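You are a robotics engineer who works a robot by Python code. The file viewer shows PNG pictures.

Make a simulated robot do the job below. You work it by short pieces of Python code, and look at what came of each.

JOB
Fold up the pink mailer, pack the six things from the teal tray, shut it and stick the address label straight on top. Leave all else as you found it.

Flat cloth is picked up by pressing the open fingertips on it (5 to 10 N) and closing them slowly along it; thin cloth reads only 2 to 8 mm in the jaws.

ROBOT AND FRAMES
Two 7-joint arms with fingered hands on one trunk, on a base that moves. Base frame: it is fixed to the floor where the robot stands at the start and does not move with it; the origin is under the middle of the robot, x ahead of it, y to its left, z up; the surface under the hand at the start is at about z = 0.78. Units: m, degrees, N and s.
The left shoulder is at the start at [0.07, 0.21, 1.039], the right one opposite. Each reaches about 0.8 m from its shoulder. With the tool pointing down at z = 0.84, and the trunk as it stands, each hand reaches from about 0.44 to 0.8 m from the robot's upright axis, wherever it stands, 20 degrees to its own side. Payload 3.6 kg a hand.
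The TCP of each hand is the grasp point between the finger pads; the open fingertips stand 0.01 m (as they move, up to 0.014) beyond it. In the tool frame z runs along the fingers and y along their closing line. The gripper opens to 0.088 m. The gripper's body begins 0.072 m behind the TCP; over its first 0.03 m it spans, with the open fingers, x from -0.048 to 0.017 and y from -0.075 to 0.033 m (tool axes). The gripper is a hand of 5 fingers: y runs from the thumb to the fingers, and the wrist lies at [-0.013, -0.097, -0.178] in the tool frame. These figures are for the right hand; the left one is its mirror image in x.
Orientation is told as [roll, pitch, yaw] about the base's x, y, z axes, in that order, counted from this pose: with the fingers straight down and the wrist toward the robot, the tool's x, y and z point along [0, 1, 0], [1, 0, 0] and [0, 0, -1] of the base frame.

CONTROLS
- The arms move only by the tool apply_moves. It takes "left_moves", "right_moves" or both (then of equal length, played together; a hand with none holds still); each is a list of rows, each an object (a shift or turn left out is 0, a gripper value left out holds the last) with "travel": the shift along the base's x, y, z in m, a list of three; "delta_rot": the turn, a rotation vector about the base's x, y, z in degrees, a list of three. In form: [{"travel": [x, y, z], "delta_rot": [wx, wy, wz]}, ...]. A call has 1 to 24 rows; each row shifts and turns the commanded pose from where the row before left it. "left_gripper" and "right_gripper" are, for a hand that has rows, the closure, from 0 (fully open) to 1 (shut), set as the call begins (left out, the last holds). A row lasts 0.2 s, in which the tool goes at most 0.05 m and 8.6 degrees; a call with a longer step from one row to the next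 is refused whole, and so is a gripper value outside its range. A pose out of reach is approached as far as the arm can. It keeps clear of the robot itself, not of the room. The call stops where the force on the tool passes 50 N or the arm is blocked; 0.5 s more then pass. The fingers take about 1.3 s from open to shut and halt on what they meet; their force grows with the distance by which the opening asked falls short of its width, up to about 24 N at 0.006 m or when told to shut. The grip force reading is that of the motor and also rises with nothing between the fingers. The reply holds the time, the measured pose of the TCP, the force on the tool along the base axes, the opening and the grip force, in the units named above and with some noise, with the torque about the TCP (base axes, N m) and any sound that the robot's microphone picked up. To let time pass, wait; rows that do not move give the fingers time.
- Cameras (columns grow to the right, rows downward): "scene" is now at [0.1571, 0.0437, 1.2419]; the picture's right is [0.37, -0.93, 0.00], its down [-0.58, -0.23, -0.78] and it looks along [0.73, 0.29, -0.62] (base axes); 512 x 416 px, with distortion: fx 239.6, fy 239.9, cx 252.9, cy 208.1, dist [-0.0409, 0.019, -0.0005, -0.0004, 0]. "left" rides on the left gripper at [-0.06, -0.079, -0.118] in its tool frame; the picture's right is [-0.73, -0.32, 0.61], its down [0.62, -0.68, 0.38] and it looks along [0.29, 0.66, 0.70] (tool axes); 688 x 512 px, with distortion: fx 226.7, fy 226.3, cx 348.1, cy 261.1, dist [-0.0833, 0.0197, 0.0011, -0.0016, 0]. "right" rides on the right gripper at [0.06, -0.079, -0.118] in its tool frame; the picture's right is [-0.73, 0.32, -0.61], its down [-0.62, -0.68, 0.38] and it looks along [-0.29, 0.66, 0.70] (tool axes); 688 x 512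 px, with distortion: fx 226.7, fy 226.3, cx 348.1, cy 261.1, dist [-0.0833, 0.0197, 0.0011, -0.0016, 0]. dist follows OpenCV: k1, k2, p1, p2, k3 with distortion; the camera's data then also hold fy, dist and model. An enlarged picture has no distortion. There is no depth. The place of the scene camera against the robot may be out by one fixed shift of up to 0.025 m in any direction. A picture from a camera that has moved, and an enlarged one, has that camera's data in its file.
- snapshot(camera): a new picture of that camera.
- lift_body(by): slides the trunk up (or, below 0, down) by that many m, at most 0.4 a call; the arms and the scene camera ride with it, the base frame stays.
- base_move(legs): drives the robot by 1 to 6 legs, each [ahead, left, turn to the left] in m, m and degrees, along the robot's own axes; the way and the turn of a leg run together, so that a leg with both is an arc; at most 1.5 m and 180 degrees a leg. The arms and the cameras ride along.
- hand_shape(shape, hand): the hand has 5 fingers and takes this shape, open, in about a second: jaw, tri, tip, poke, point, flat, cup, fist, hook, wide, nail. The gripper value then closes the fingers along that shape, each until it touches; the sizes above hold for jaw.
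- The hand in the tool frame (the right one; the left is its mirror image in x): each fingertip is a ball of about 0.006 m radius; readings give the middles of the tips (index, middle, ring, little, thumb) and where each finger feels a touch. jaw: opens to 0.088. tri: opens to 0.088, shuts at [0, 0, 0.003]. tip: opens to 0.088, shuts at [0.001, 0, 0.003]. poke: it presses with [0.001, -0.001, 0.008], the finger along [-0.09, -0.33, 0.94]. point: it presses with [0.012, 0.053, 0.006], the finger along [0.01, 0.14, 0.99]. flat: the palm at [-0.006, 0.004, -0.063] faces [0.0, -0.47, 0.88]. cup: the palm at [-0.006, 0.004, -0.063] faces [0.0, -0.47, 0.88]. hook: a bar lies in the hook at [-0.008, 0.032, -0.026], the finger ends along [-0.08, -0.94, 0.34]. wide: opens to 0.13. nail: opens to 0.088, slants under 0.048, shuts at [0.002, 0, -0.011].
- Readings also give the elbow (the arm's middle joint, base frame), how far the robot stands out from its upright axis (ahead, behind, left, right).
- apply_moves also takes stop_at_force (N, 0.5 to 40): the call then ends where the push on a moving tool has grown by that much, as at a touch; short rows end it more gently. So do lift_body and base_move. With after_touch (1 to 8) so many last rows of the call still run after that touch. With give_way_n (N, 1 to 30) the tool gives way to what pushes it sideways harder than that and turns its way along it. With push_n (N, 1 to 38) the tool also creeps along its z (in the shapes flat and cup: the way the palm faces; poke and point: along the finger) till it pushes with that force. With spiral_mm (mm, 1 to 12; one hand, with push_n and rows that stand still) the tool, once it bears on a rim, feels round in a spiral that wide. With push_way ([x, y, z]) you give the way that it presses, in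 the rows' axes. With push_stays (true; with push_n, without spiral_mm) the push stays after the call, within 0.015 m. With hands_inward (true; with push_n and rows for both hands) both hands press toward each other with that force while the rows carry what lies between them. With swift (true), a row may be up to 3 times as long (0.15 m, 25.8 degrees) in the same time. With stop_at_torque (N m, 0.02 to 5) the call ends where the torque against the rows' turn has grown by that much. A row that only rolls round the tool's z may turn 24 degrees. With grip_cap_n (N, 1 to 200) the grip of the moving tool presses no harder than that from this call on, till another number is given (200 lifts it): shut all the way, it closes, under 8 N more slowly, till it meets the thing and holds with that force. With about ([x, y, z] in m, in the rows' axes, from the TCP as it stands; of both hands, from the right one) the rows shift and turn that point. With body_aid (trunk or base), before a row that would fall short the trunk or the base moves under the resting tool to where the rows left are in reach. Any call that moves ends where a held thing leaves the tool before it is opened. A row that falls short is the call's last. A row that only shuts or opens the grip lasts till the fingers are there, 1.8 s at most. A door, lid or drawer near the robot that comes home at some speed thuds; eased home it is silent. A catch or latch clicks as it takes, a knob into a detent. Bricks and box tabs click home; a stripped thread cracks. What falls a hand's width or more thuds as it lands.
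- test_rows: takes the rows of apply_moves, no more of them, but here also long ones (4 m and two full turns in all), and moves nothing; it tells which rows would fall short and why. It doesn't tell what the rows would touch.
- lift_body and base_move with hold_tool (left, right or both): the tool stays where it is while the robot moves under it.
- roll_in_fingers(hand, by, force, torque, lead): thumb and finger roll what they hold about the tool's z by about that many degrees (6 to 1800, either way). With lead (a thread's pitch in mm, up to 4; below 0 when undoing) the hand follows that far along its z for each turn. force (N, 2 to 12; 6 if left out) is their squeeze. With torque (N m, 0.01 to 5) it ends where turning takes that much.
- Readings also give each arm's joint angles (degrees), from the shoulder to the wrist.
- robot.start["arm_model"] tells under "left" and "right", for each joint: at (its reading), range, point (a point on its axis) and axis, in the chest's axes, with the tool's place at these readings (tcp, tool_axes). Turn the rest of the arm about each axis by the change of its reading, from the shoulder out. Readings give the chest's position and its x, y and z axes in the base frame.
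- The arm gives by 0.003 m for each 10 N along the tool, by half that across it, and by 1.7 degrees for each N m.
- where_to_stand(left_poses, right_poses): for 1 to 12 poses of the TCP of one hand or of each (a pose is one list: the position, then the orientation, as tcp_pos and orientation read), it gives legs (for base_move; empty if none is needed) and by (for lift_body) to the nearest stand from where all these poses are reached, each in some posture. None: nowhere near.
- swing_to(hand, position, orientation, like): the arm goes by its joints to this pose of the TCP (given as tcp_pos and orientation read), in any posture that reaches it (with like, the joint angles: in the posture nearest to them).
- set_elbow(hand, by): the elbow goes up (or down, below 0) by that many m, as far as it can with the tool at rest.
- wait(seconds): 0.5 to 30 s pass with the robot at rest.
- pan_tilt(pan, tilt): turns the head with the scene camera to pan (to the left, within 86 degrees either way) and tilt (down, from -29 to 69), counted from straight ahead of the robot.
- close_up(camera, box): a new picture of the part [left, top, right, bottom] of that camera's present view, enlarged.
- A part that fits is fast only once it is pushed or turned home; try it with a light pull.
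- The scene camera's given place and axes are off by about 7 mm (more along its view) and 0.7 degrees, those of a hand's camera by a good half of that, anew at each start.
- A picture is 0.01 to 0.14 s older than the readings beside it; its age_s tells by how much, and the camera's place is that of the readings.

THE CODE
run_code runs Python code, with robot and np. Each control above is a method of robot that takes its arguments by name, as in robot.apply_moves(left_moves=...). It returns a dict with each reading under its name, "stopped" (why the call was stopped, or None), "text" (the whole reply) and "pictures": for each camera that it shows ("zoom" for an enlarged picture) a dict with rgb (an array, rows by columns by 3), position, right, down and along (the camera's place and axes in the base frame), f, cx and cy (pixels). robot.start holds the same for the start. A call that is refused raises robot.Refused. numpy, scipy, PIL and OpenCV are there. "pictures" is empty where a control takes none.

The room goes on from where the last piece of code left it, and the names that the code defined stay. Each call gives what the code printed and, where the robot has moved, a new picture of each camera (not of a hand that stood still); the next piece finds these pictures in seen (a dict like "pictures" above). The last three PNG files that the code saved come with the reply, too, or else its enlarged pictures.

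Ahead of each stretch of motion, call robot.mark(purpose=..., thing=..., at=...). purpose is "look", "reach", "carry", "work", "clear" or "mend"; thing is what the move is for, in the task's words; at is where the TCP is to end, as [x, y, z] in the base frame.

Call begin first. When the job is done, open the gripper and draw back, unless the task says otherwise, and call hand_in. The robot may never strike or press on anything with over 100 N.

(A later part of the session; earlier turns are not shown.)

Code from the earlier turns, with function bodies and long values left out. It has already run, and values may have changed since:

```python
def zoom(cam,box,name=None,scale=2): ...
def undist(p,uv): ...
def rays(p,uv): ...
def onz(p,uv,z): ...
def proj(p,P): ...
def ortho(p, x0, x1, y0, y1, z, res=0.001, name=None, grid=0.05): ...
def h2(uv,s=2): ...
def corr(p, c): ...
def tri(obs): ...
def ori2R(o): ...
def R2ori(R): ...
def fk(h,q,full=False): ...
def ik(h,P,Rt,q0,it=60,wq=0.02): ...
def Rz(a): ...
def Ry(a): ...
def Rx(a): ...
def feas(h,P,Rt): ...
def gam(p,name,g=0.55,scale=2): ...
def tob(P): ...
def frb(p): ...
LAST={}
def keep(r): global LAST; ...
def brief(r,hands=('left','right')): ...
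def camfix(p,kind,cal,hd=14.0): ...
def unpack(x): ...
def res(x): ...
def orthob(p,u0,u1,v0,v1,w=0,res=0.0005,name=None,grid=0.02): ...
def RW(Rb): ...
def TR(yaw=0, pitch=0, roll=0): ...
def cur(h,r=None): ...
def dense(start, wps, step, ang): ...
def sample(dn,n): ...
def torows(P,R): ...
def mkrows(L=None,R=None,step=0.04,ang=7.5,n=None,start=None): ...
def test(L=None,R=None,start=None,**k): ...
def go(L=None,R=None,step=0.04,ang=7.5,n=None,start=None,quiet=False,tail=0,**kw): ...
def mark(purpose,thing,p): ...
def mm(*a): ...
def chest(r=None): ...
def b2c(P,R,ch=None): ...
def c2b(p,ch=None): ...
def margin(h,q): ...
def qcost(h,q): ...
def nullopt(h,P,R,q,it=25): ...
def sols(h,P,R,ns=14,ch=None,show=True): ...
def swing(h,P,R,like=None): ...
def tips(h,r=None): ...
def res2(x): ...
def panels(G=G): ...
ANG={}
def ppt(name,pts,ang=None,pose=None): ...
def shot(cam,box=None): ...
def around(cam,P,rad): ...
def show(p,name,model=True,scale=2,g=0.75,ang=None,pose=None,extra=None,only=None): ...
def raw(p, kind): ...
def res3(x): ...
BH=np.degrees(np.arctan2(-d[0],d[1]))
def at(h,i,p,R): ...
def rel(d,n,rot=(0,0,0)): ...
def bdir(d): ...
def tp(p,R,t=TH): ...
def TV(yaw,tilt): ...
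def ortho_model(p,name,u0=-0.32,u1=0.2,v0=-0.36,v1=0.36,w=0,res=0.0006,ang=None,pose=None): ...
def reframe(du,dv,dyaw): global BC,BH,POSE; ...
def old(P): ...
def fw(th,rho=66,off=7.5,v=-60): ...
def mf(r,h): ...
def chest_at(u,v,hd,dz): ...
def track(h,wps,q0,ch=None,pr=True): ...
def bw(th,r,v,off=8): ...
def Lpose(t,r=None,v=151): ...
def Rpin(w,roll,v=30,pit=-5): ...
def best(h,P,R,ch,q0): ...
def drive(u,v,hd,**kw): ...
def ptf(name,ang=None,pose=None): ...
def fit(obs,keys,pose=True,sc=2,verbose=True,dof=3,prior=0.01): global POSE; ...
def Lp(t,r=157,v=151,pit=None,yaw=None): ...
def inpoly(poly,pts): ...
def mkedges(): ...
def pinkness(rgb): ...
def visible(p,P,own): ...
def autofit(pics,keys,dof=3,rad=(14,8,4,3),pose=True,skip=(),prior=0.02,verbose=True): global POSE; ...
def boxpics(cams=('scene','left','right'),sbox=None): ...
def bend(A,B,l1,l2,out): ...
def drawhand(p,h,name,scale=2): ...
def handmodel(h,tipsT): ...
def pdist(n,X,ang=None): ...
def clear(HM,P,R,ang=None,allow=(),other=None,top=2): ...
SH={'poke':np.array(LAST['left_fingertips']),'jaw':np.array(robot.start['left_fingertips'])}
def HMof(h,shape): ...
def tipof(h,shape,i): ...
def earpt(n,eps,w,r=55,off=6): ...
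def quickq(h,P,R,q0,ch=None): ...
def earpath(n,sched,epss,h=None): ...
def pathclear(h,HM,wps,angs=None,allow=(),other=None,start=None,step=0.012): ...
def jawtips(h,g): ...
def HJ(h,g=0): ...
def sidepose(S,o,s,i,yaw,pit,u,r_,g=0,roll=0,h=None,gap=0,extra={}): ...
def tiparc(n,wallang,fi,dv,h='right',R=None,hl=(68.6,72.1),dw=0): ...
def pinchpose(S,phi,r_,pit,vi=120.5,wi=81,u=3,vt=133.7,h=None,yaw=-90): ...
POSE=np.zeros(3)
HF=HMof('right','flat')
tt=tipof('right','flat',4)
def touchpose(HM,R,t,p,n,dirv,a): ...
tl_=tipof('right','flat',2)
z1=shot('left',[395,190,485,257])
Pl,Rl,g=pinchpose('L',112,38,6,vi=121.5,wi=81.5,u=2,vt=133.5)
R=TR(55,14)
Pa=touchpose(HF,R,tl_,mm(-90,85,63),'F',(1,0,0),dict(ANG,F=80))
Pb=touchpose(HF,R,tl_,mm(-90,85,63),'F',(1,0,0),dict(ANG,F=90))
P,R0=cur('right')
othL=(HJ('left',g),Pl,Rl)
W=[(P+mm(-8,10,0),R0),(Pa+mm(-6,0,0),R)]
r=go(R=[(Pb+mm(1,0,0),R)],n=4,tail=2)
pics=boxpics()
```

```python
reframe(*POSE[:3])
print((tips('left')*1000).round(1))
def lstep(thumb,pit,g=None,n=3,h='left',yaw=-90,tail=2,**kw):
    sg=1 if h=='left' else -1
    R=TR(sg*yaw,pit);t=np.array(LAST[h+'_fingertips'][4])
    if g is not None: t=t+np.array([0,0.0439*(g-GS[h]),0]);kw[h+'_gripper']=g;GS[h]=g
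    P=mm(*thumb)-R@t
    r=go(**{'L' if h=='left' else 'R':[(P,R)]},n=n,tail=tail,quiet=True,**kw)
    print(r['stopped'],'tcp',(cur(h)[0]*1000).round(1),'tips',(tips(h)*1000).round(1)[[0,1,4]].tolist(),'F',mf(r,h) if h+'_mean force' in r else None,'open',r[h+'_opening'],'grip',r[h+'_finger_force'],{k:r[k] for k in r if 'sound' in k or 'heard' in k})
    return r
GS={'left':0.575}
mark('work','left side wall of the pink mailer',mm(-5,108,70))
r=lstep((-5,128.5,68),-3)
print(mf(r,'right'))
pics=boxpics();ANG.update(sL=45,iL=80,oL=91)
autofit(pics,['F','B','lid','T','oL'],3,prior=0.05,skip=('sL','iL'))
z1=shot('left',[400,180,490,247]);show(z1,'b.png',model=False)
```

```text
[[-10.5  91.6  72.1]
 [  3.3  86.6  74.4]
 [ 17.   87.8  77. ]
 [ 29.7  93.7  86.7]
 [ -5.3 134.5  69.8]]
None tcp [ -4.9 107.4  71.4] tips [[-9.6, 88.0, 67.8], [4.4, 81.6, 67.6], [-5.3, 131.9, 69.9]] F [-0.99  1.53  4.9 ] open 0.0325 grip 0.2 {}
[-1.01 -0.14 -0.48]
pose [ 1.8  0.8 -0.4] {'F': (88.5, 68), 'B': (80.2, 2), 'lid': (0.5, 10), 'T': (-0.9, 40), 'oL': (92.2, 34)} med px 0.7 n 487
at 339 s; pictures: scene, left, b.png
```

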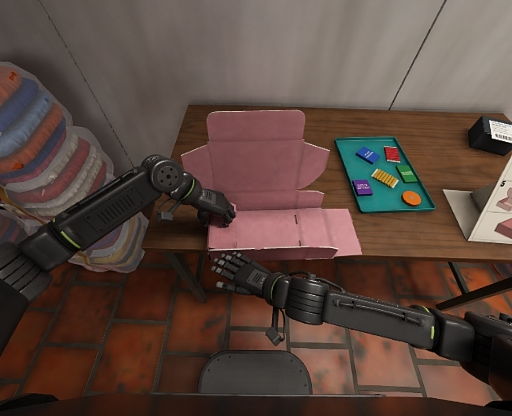

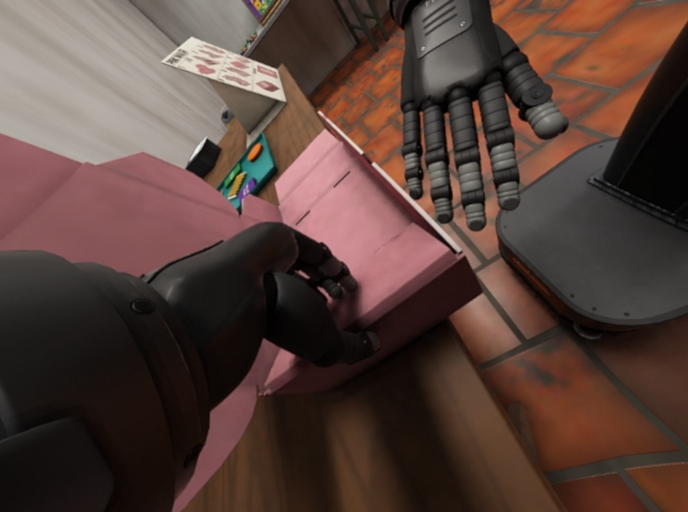

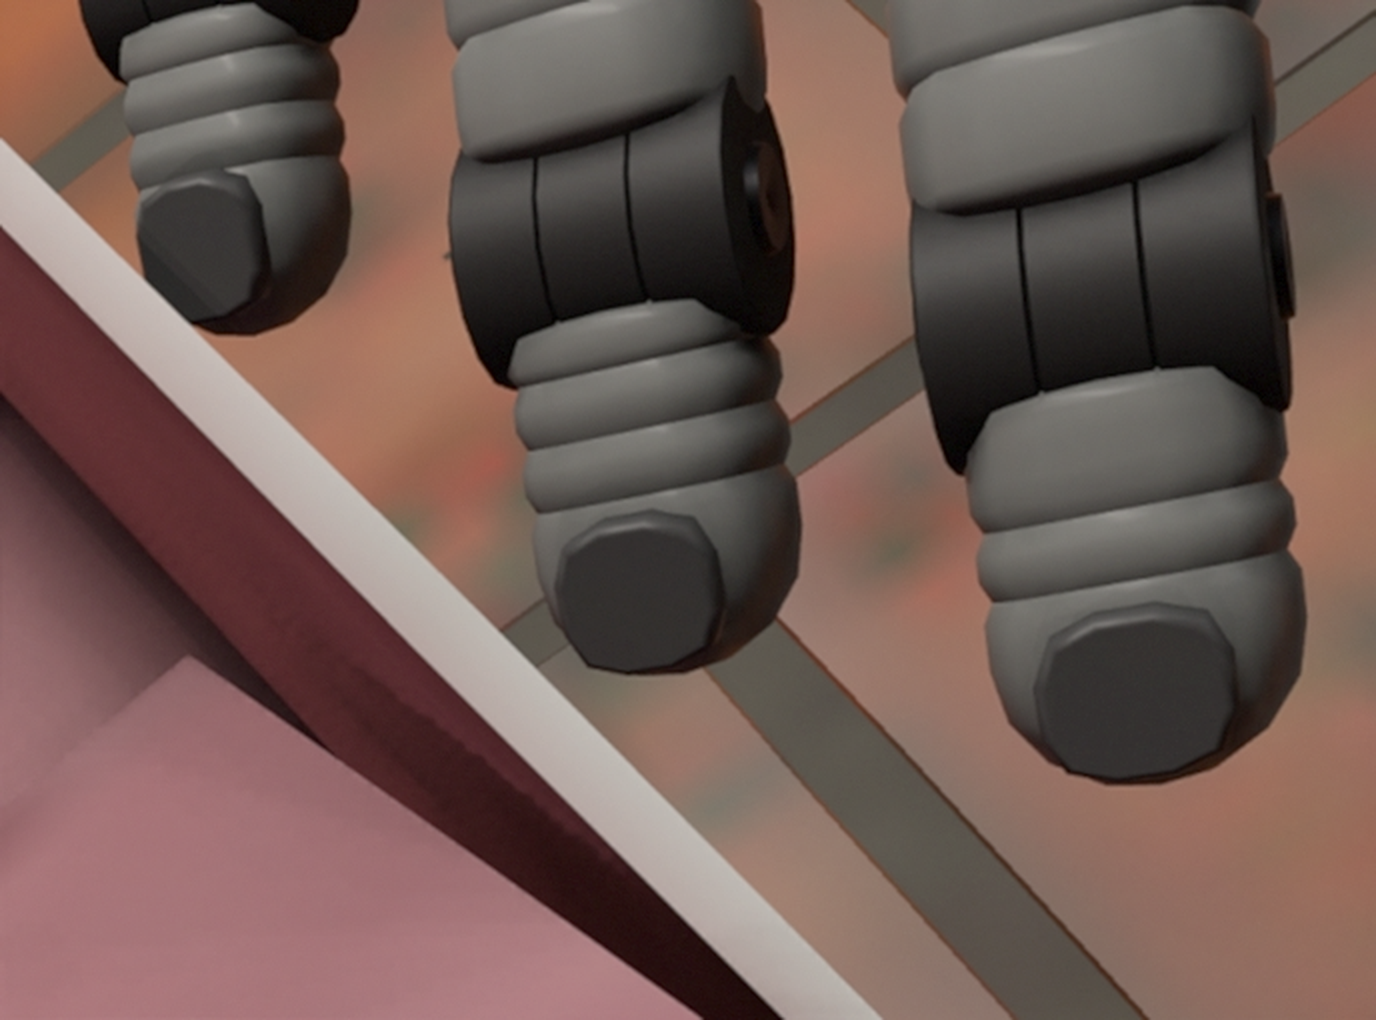

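```python
reframe(*POSE[:3])
HP=HMof('right','poke');tp0=tipof('right','poke',0)
Rl_=TR(25,24)
def lidpose(B,lid,T,v=-5,dep=13,off=6):
    a=dict(ANG,B=B,lid=lid,T=T);p=ppt('T',[(395-dep,v,-2.8-off)],a)[0];return tp(p,Rl_,tp0)+(a,)
L0_=lidpose(80.2,0.5,-1,off=13);L1_=lidpose(80.2,0.5,-1);L2_=lidpose(85,4,2);L3_=lidpose(89,8,4)
for x in (L0_,L1_,L2_,L3_): print((x[0]*1000).round(0),clear(HP,x[0],x[1],x[2],top=3))
P,R=cur('right');othL=(handmodel('left',LAST['left_fingertips']),)+cur('left')
W=[(P+mm(-14,-4,6),R),(P+mm(-15,-25,70),TR(52,15)),(mm(-90,-20,215),TR(40,19)),(mm(30,-12,335),Rl_)]
print(pathclear('right',HF,W[1:],start=W[0],other=othL))
W2=[(L0_[0]+mm(-25,0,36),Rl_),(L0_[0]+mm(0,0,25),Rl_),L0_[:2]]
print(pathclear('right',HP,W2,start=W[-1],other=othL))
test(R=W+W2+[L3_[:2]])
mark('reach','lid of the pink mailer',L0_[0])
r=go(R=W,step=0.045,ang=7)
r=keep(robot.hand_shape(shape='poke',hand='right'))
pics=boxpics(sbox=[150,80,400,283])
autofit(pics,['F','B','lid','T','oL'],3,prior=0.05,skip=('sL','iL'))
show(pics[0],'a.png');print((np.array(LAST['left_wrist_force'])@Rz(BH)).round(1))
```

```text
[141. -10. 294.] [(1, 'f0', 'T'), (57, 't0', 'lid'), (118, 't3', 'fR')]
[134. -10. 295.] [(-5, 'f0', 'T'), (56, 't0', 'lid'), (119, 't3', 'fR')]
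[ 92. -10. 300.] [(-2, 'f0', 'T'), (56, 't0', 'lid'), (121, 'f2', 'fR')]
[ 54. -10. 299.] [(0, 't0', 'T'), (56, 't0', 'lid'), (121, 'f3', 'fR')]
[((13, 't3', 'F'), (np.float64(-173.0), np.float64(38.0), np.float64(29.0))), ((15, 't3', 'F'), (np.float64(-173.0), np.float64(34.0), np.float64(40.0))), ((20, 't2', 'F'), (np.float64(-174.0), np.float64(30.0), np.float64(51.0)))]
[((1, 'f0', 'T'), (np.float64(141.0), np.float64(-10.0), np.float64(294.0))), ((4, 't0', 'T'), (np.float64(141.0), np.float64(-10.0), np.float64(305.0))), ((6, 't0', 'T'), (np.float64(132.0), np.float64(-10.0), np.float64(322.0)))]
every row is in reach
right fingertips at the last pose, as now bent (base frame): [[0.335, 0.64, 1.134], [0.355, 0.634, 1.133], [0.363, 0.614, 1.133], [0.361, 0.587, 1.135], [0.291, 0.629, 1.137]]
t 341.9 stopped: None base [-0.2095, 0.4237, 18.6]
  right uvw [ 28.9 -13.9 336. ] ori [0.0, -24.1, 45.7] F [-0.4  0.4 -0.2] open 0.0806 grip 0.0 q [71.4, 36.4, -67.1, 127.2, 33.1, -74.1, 58.4]
    left_touch : [[-0.0066, 0.0206, 0.0086], None, None, None, [0.0004, -0.0188, 0.0036]]
    right joints allow a turn about the tool's z of : [10.0, -200.0]
pose [-0.1 -0.2  0.1] {'F': (87.4, 55), 'B': (79.9, 3), 'lid': (0.4, 12), 'T': (7.5, 89), 'oL': (93.2, 28)} med px 0.76 n 592
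[-1.6  2.   3.9]
at 343 s; pictures: scene, right, a.png
```

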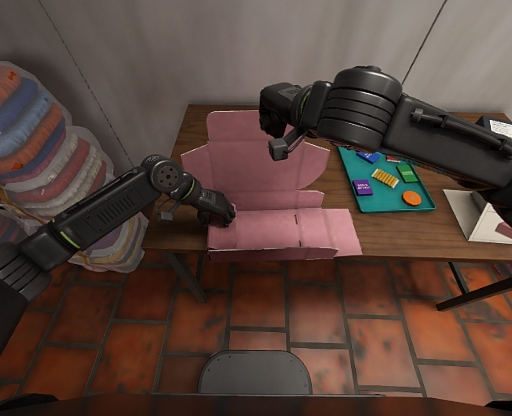

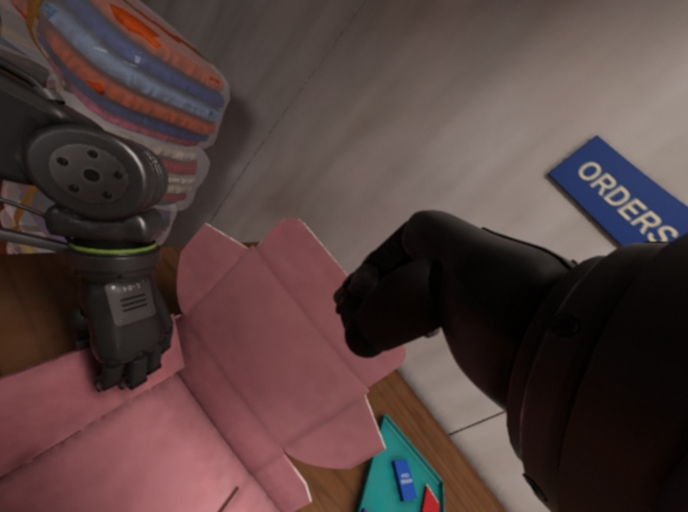

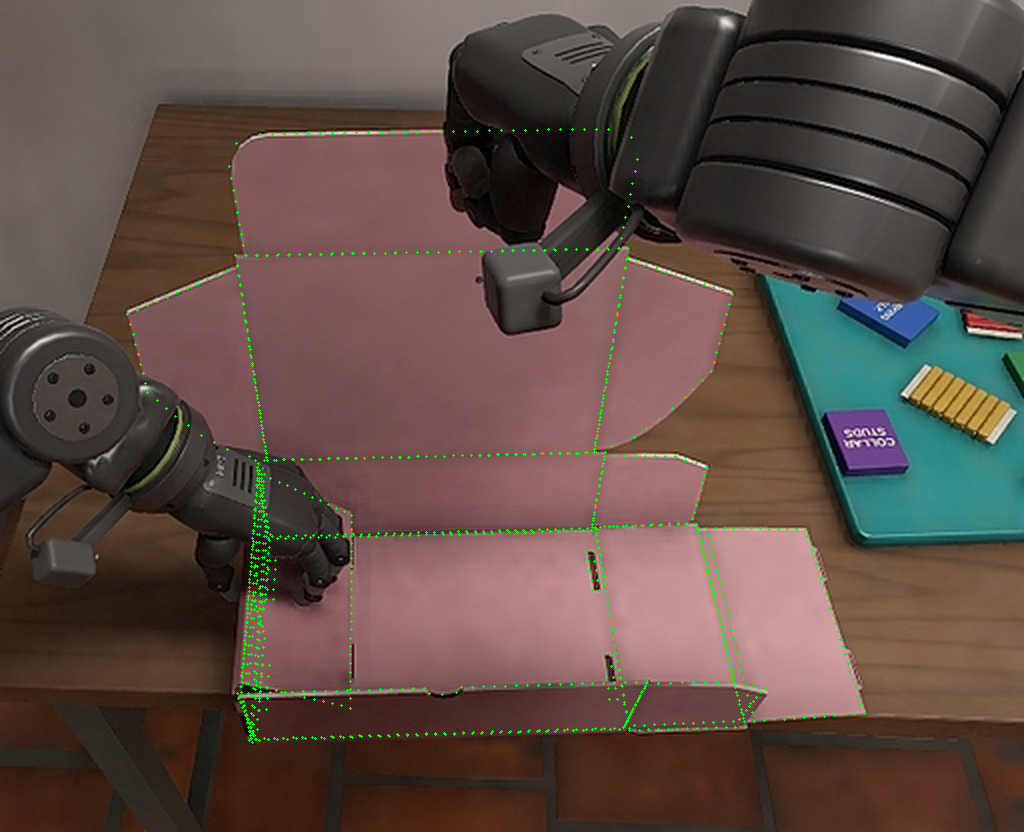

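```python
POSE=np.zeros(3)
Rl_=TR(25,30)
L0_=lidpose(80,0.5,4,off=19,dep=15);L1_=lidpose(80,0.5,6,off=8,dep=15);L2_=lidpose(84,5,8,off=7,dep=15);L3_=lidpose(88,9,9,dep=15)
for x in (L0_,L1_,L2_,L3_): print((x[0]*1000).round(0),clear(HP,x[0],x[1],x[2],top=2))
W2=[(L0_[0]+mm(-30,0,42),Rl_),(L0_[0]+mm(0,0,28),Rl_),L0_[:2]]
print(pathclear('right',HP,W2,other=othL,angs=L0_[2]))
mark('reach','lid of the pink mailer',L0_[0])
r=go(R=W2,step=0.03,ang=7,quiet=True)
mark('work','back wall of the pink mailer',L3_[0])
r=go(R=[x[:2] for x in (L1_,L2_,L3_)],step=0.013,tail=2);print(mf(r,'left'))
pics=boxpics(sbox=[150,80,400,283]);ANG.update(B=87,lid=9,T=9)
autofit(pics,['F','B','lid','T','oL','fL','fR'],3,prior=0.05,skip=('sL','iL'))
show(pics[0],'a.png');show(pics[2],'b.png')
```

```text
[143. -10. 292.] [(1, 't4', 'T'), (57, 't0', 'lid')]
[129. -10. 294.] [(-4, 'f0', 'T'), (54, 't0', 'lid')]
[ 88. -10. 298.] [(-2, 'f0', 'T'), (54, 't0', 'lid')]
[ 50. -10. 296.] [(0, 'f0', 'T'), (54, 't0', 'lid')]
[((1, 't4', 'T'), (np.float64(143.0), np.float64(-10.0), np.float64(292.0))), ((4, 'f4', 'T'), (np.float64(143.0), np.float64(-10.0), np.float64(303.0))), ((10, 'f4', 'T'), (np.float64(143.0), np.float64(-10.0), np.float64(314.0)))]
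t 346.7 stopped: None base [-0.2095, 0.4237, 18.6]
  right uvw [ 52.2  -6.7 294.8] ori [-0.1, -29.8, 45.8] F [0.4 0.2 0.4] open 0.0001 grip 0.1 q [62.6, 36.0, -68.5, 123.7, 18.9, -65.3, 58.8]
    left_mean force : [-1.16, 0.44, 2.1]
    left_touch : [[-0.0056, 0.0204, 0.0092], None, None, None, [-0.0002, -0.0184, 0.0024]]
    right_mean force : [0.51, -0.29, 0.64]
    right_touch : [[0.0046, 0.0008, -0.0136], None, None, None, None]
    right joints allow a turn about the tool's z of : [20.0, -230.0]
[-0.93  0.82  2.1 ]
pose [-2.9 -2.6 -0.5] {'F': (85.8, 47), 'B': (87.9, 2), 'lid': (11.0, 8), 'T': (3.6, 46), 'oL': (91.2, 19), 'fL': (7.4, 53), 'fR': (1.6, 55)} med px 0.86 n 444
at 347 s; pictures: scene, right, a.png, b.png
```

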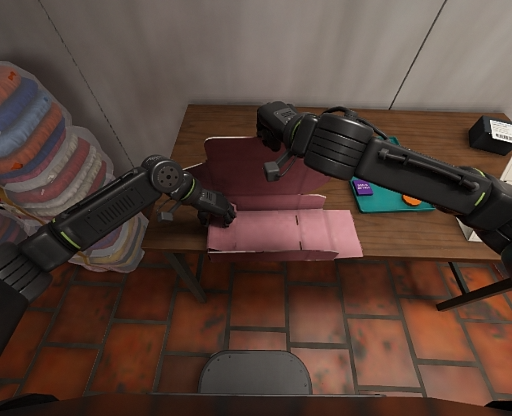

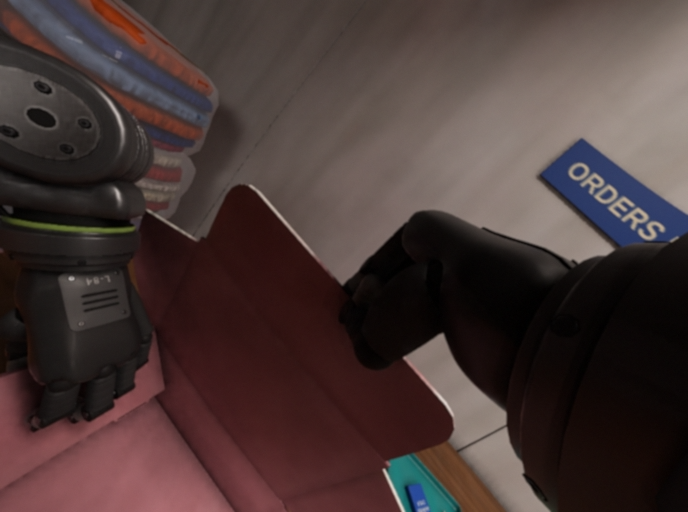

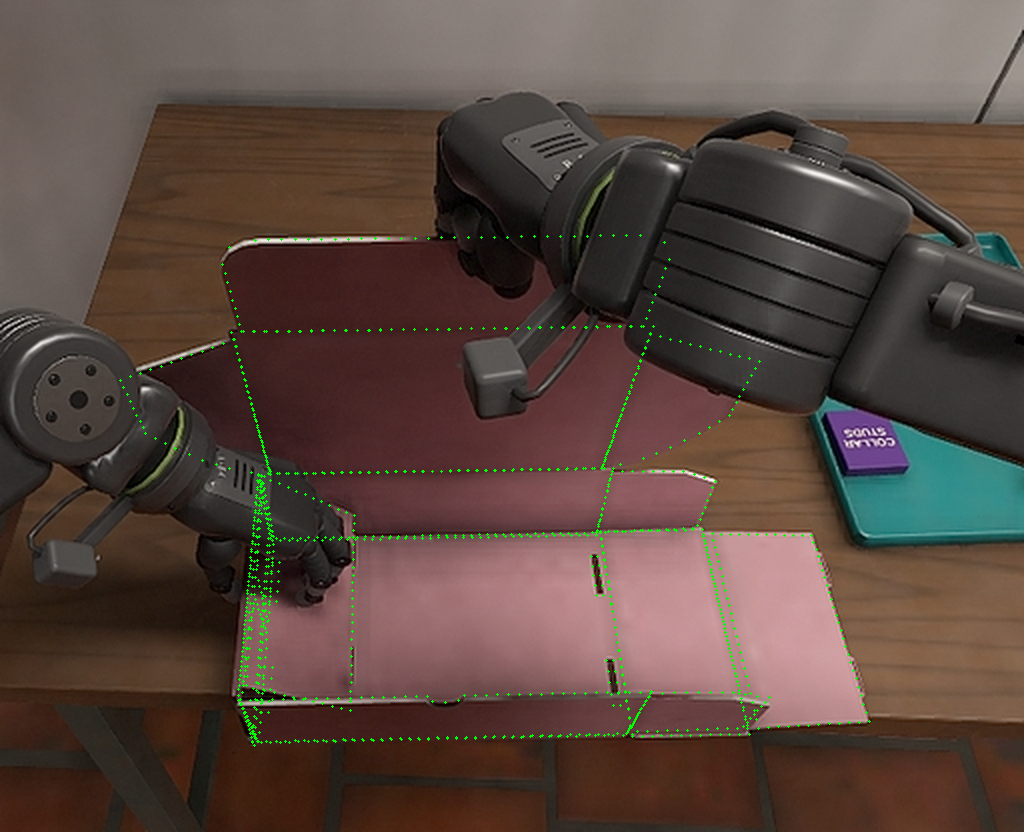

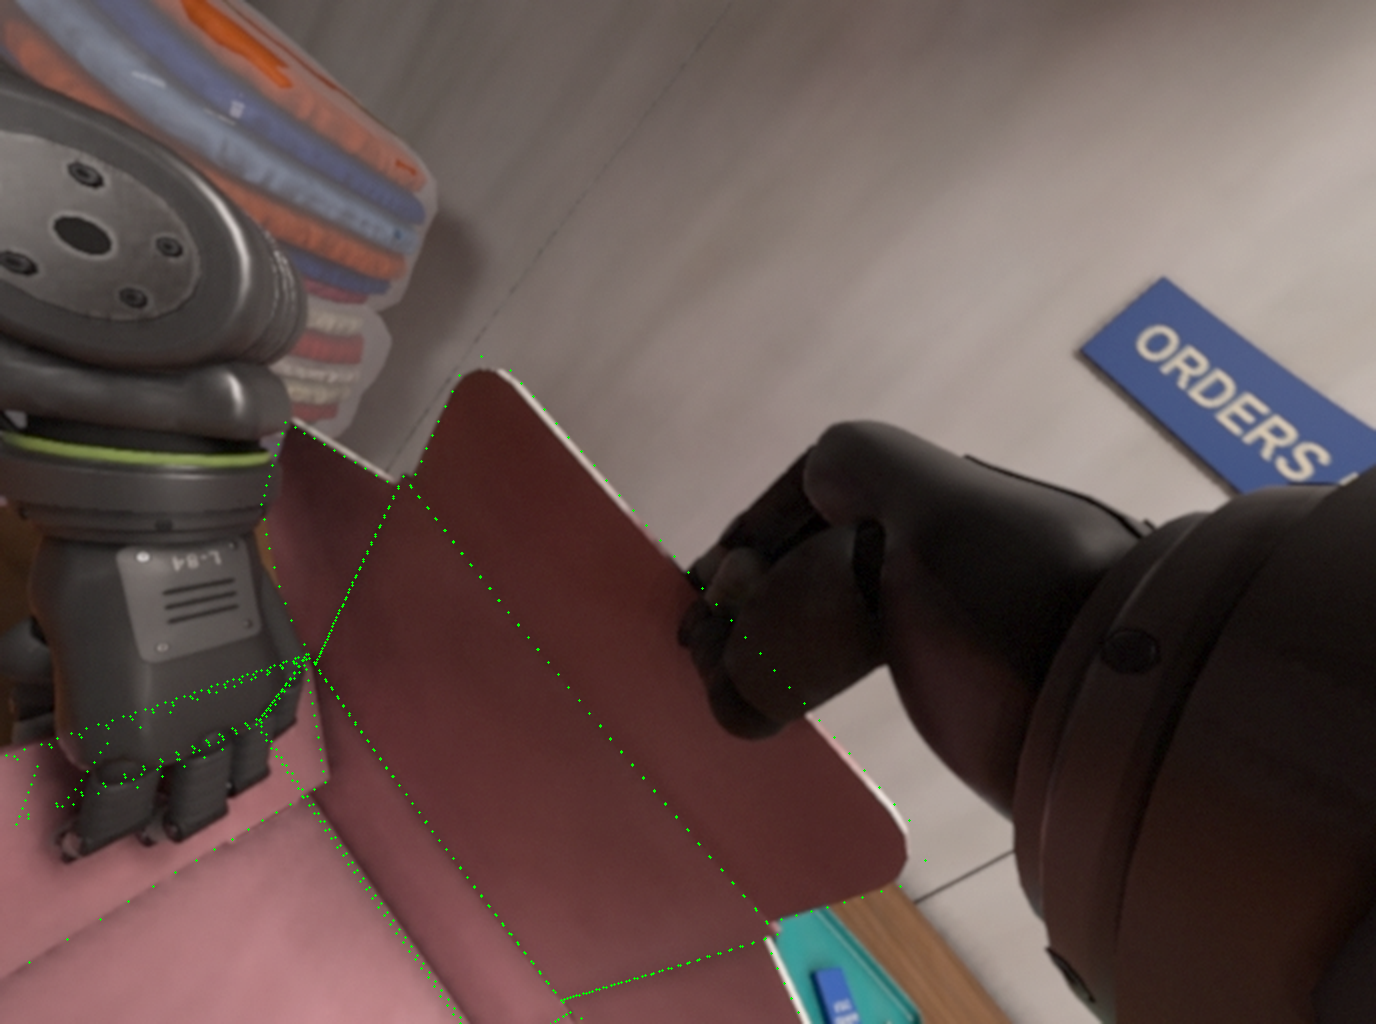

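```python
reframe(*POSE[:3]);print((tips('left')*1000).round(1))
mark('work','left side wall of the pink mailer',mm(-4,116,62))
r=lstep((-3,130.5,67),-8,g=0.66,grip_cap_n=16)
r=lstep((-3,128,65.5),-11,g=0.75)
pics=boxpics(sbox=[150,80,400,283]);ANG.update(sL=65,iL=88)
autofit(pics,['F','B','lid','T','oL','fL','fR'],3,prior=0.05,skip=('sL','iL'))
show(pics[0],'a.png');show(pics[1],'b.png',model=False)
z2=shot('scene',[195,225,255,274]);show(z2,'c.png',model=False)
```

```text
[[ -8.6  87.2  66.1]
 [  5.2  82.3  66. ]
 [ 18.9  83.5  68.8]
 [ 31.4  88.2  79.3]
 [ -5.2 132.3  68.3]]
None tcp [ -3.  110.5  67.2] tips [[-8.0, 92.6, 62.1], [6.3, 89.0, 61.0], [-3.0, 129.5, 67.1]] F [-0.68 -0.12  1.44] open 0.0269 grip 1.4 {}
None tcp [ -2.2 112.4  65.1] tips [[-7.2, 98.3, 59.3], [6.5, 95.9, 59.9], [-2.2, 124.2, 66.0]] F [-0.22  0.54  1.21] open 0.022 grip 2.2 {}
pose [-5.9 -8.3 -4. ] {'F': (79.8, 23), 'B': (83.7, 1), 'lid': (14.7, 4), 'T': (6.4, 61), 'oL': (83.2, 25), 'fL': (12.4, 41), 'fR': (1.6, 0)} med px 0.95 n 221
at 350 s; pictures: scene, left, a.png, b.png, c.png
```

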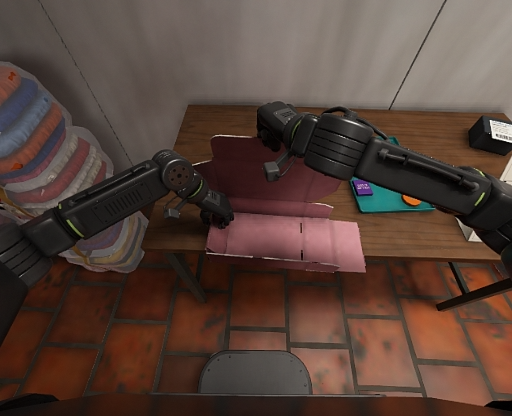

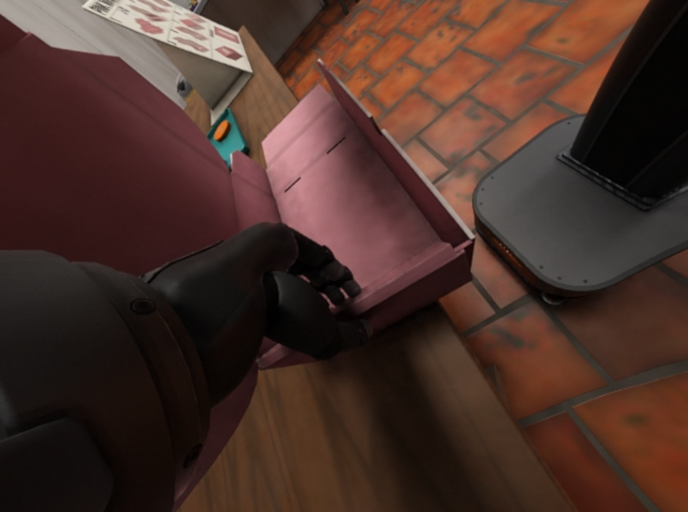

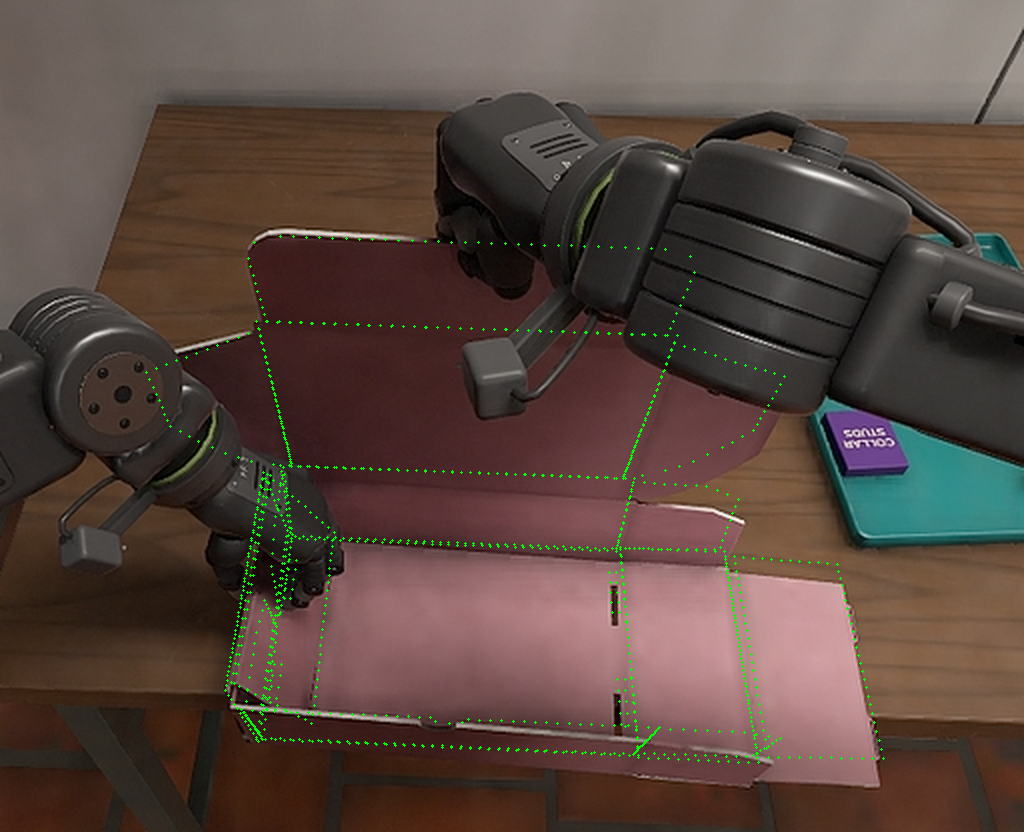

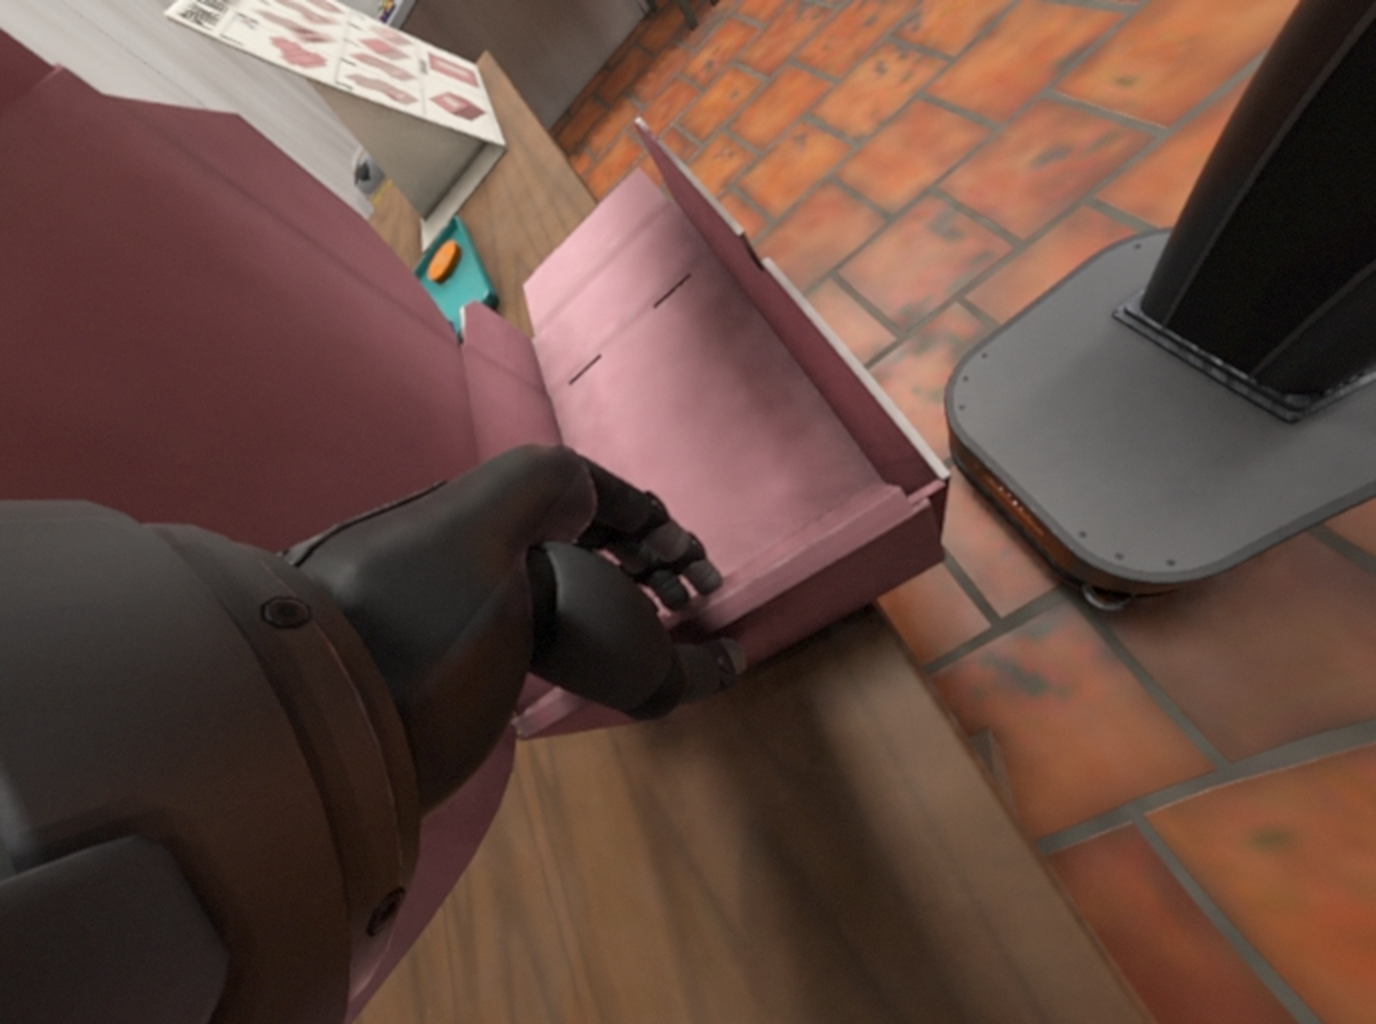

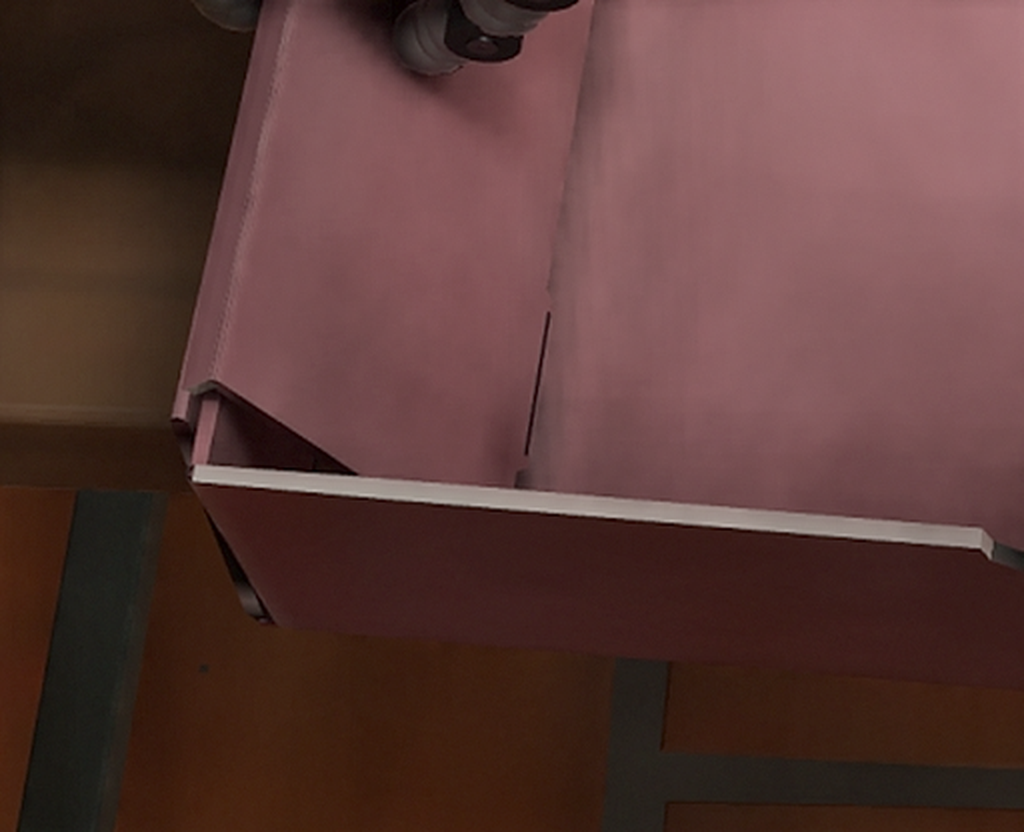

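```python
POSE=np.array([-15.,-6,-7]);ANG.update(F=84,B=86,lid=9,T=4,oL=91,fL=7,sL=62,iL=86)
pics=boxpics(sbox=[150,80,400,283])
autofit(pics,['F','B','lid','T','oL','fL','fR'],3,prior=0.05,skip=('sL','iL'),rad=(20,12,6,3))
show(pics[0],'a.png');show(pics[1],'b.png');print((tips('left')*1000).round(1),LAST['left_joint angles'])
```

```text
pose [-11.5  -6.3  -6.7] {'F': (82.7, 59), 'B': (88.7, 0), 'lid': (8.9, 3), 'T': (2.7, 55), 'oL': (90.7, 28), 'fL': (6.4, 52), 'fR': (-1.2, 52)} med px 0.78 n 463
[[ -7.2  98.3  59.3]
 [  6.5  95.9  59.9]
 [ 21.7  93.1  61.2]
 [ 34.1  96.6  73.3]
 [ -2.2 124.2  66. ]] [47.5, 38.3, -64.7, 95.0, 74.5, -69.0, -41.9]
at 350 s; pictures: a.png, b.png
```

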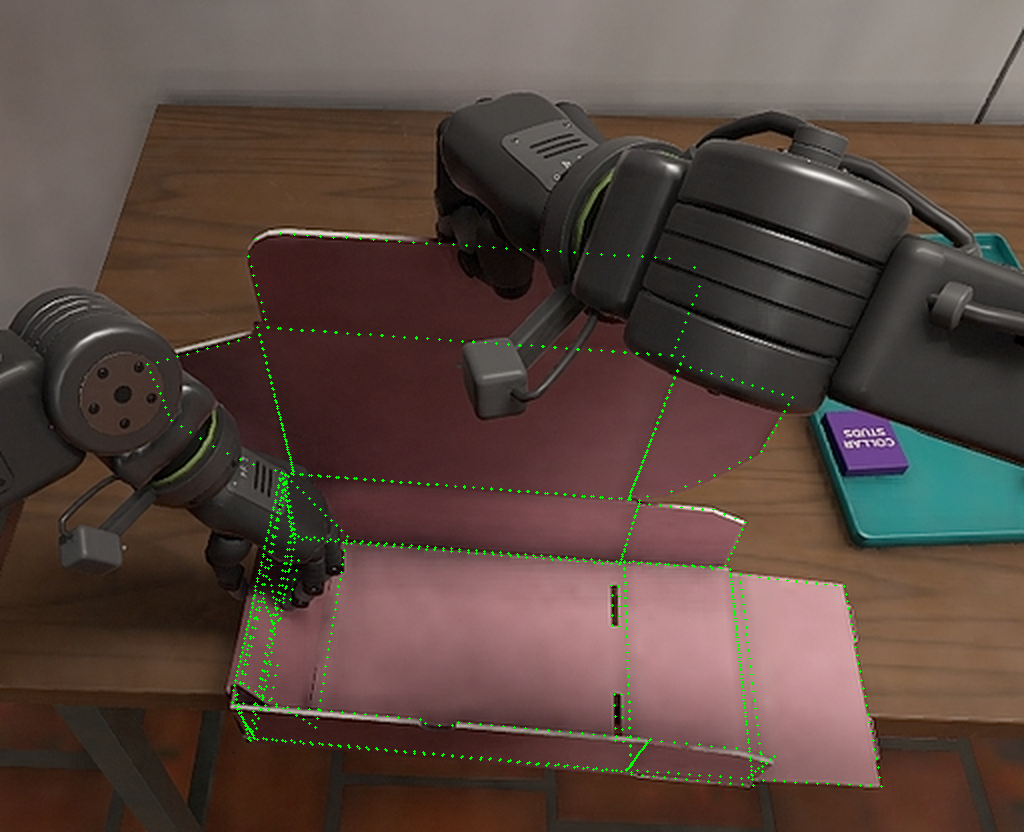

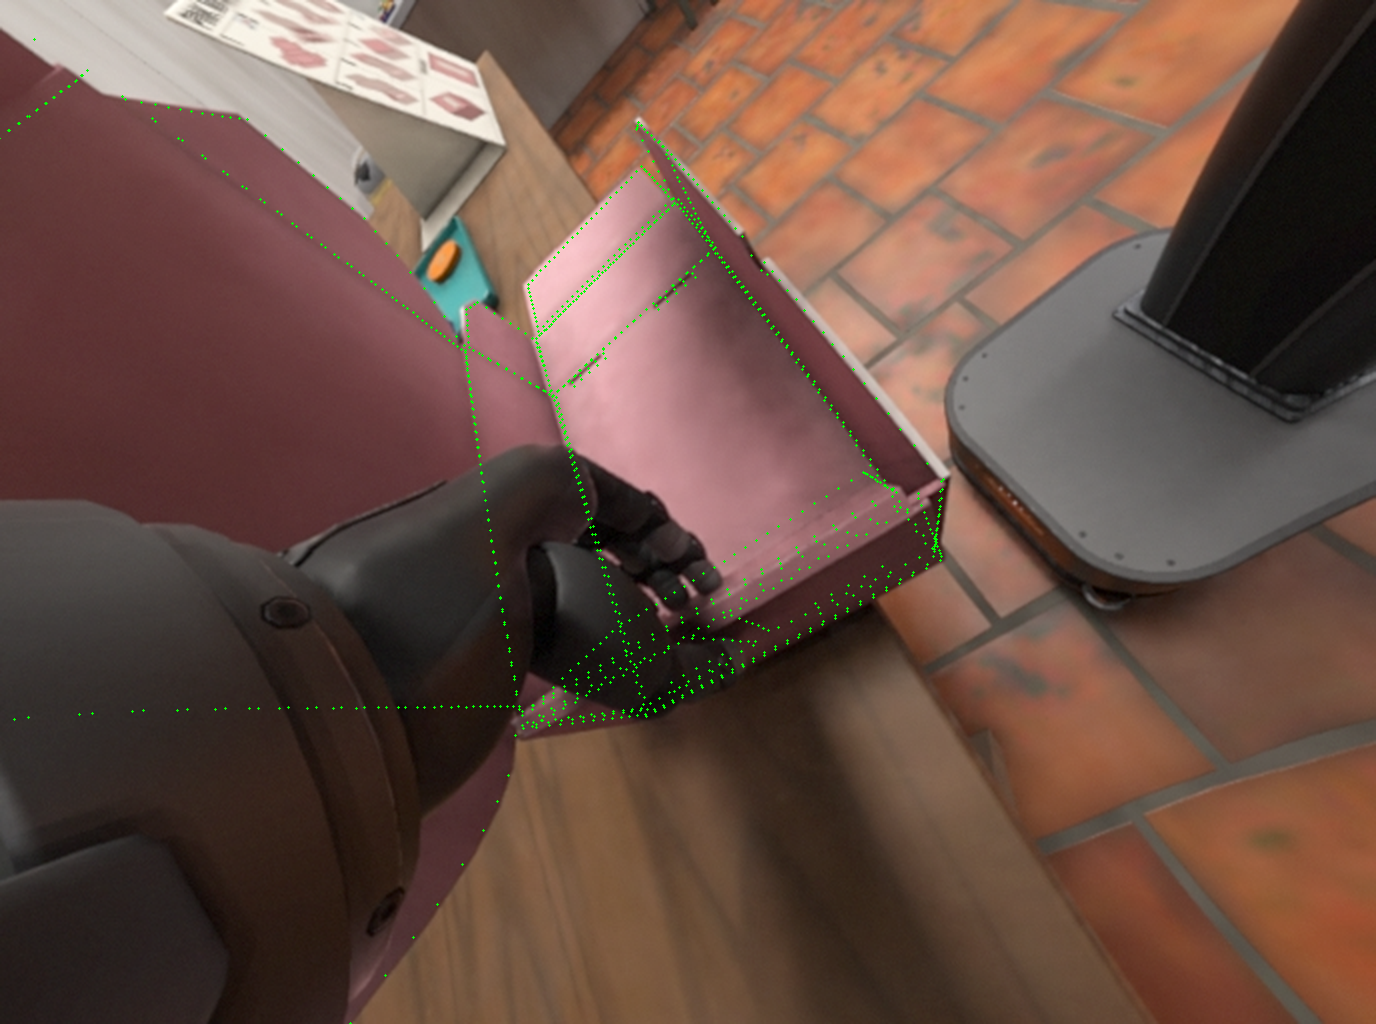

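```python
reframe(*POSE[:3]);print((tips('left')*1000).round(1))
mark('work','left side wall of the pink mailer',mm(-4,121,48))
r=lstep((-5,133,48),-3,g=0.82,n=4,yaw=-87)
print([k for k in r.keys() if k not in robot.start])
pics=boxpics(sbox=[150,80,400,283]);ANG.update(sL=78,iL=88)
autofit(pics,['F','B','lid','T','oL','fL','fR'],3,prior=0.05,skip=('sL','iL'))
show(pics[0],'a.png');show(pics[1],'b.png',model=False)
z2=shot('scene',[195,215,255,264]);show(z2,'c.png',model=False)
```

```text
[[ -7.9 104.4  59.3]
 [  6.  103.6  59.9]
 [ 21.4 102.5  61.2]
 [ 33.4 107.5  73.3]
 [ -5.9 130.7  66. ]]
None tcp [ -3.2 123.1  51.7] tips [[-7.7, 110.3, 48.8], [6.9, 109.0, 48.3], [-2.7, 134.6, 50.1]] F [-0.84 -2.23  8.06] open 0.0158 grip 3.4 {}
['left_mean force', 'left_touch', 'right_mean force', 'right_touch', "left joints allow a turn about the tool's z of"]
pose [-0.8  2.2 -0.3] {'F': (83.4, 63), 'B': (88.4, 2), 'lid': (7.8, 8), 'T': (6.0, 65), 'oL': (90.9, 32), 'fL': (7.1, 63), 'fR': (1.1, 54)} med px 0.66 n 510
at 352 s; pictures: scene, left, a.png, b.png, c.png
```

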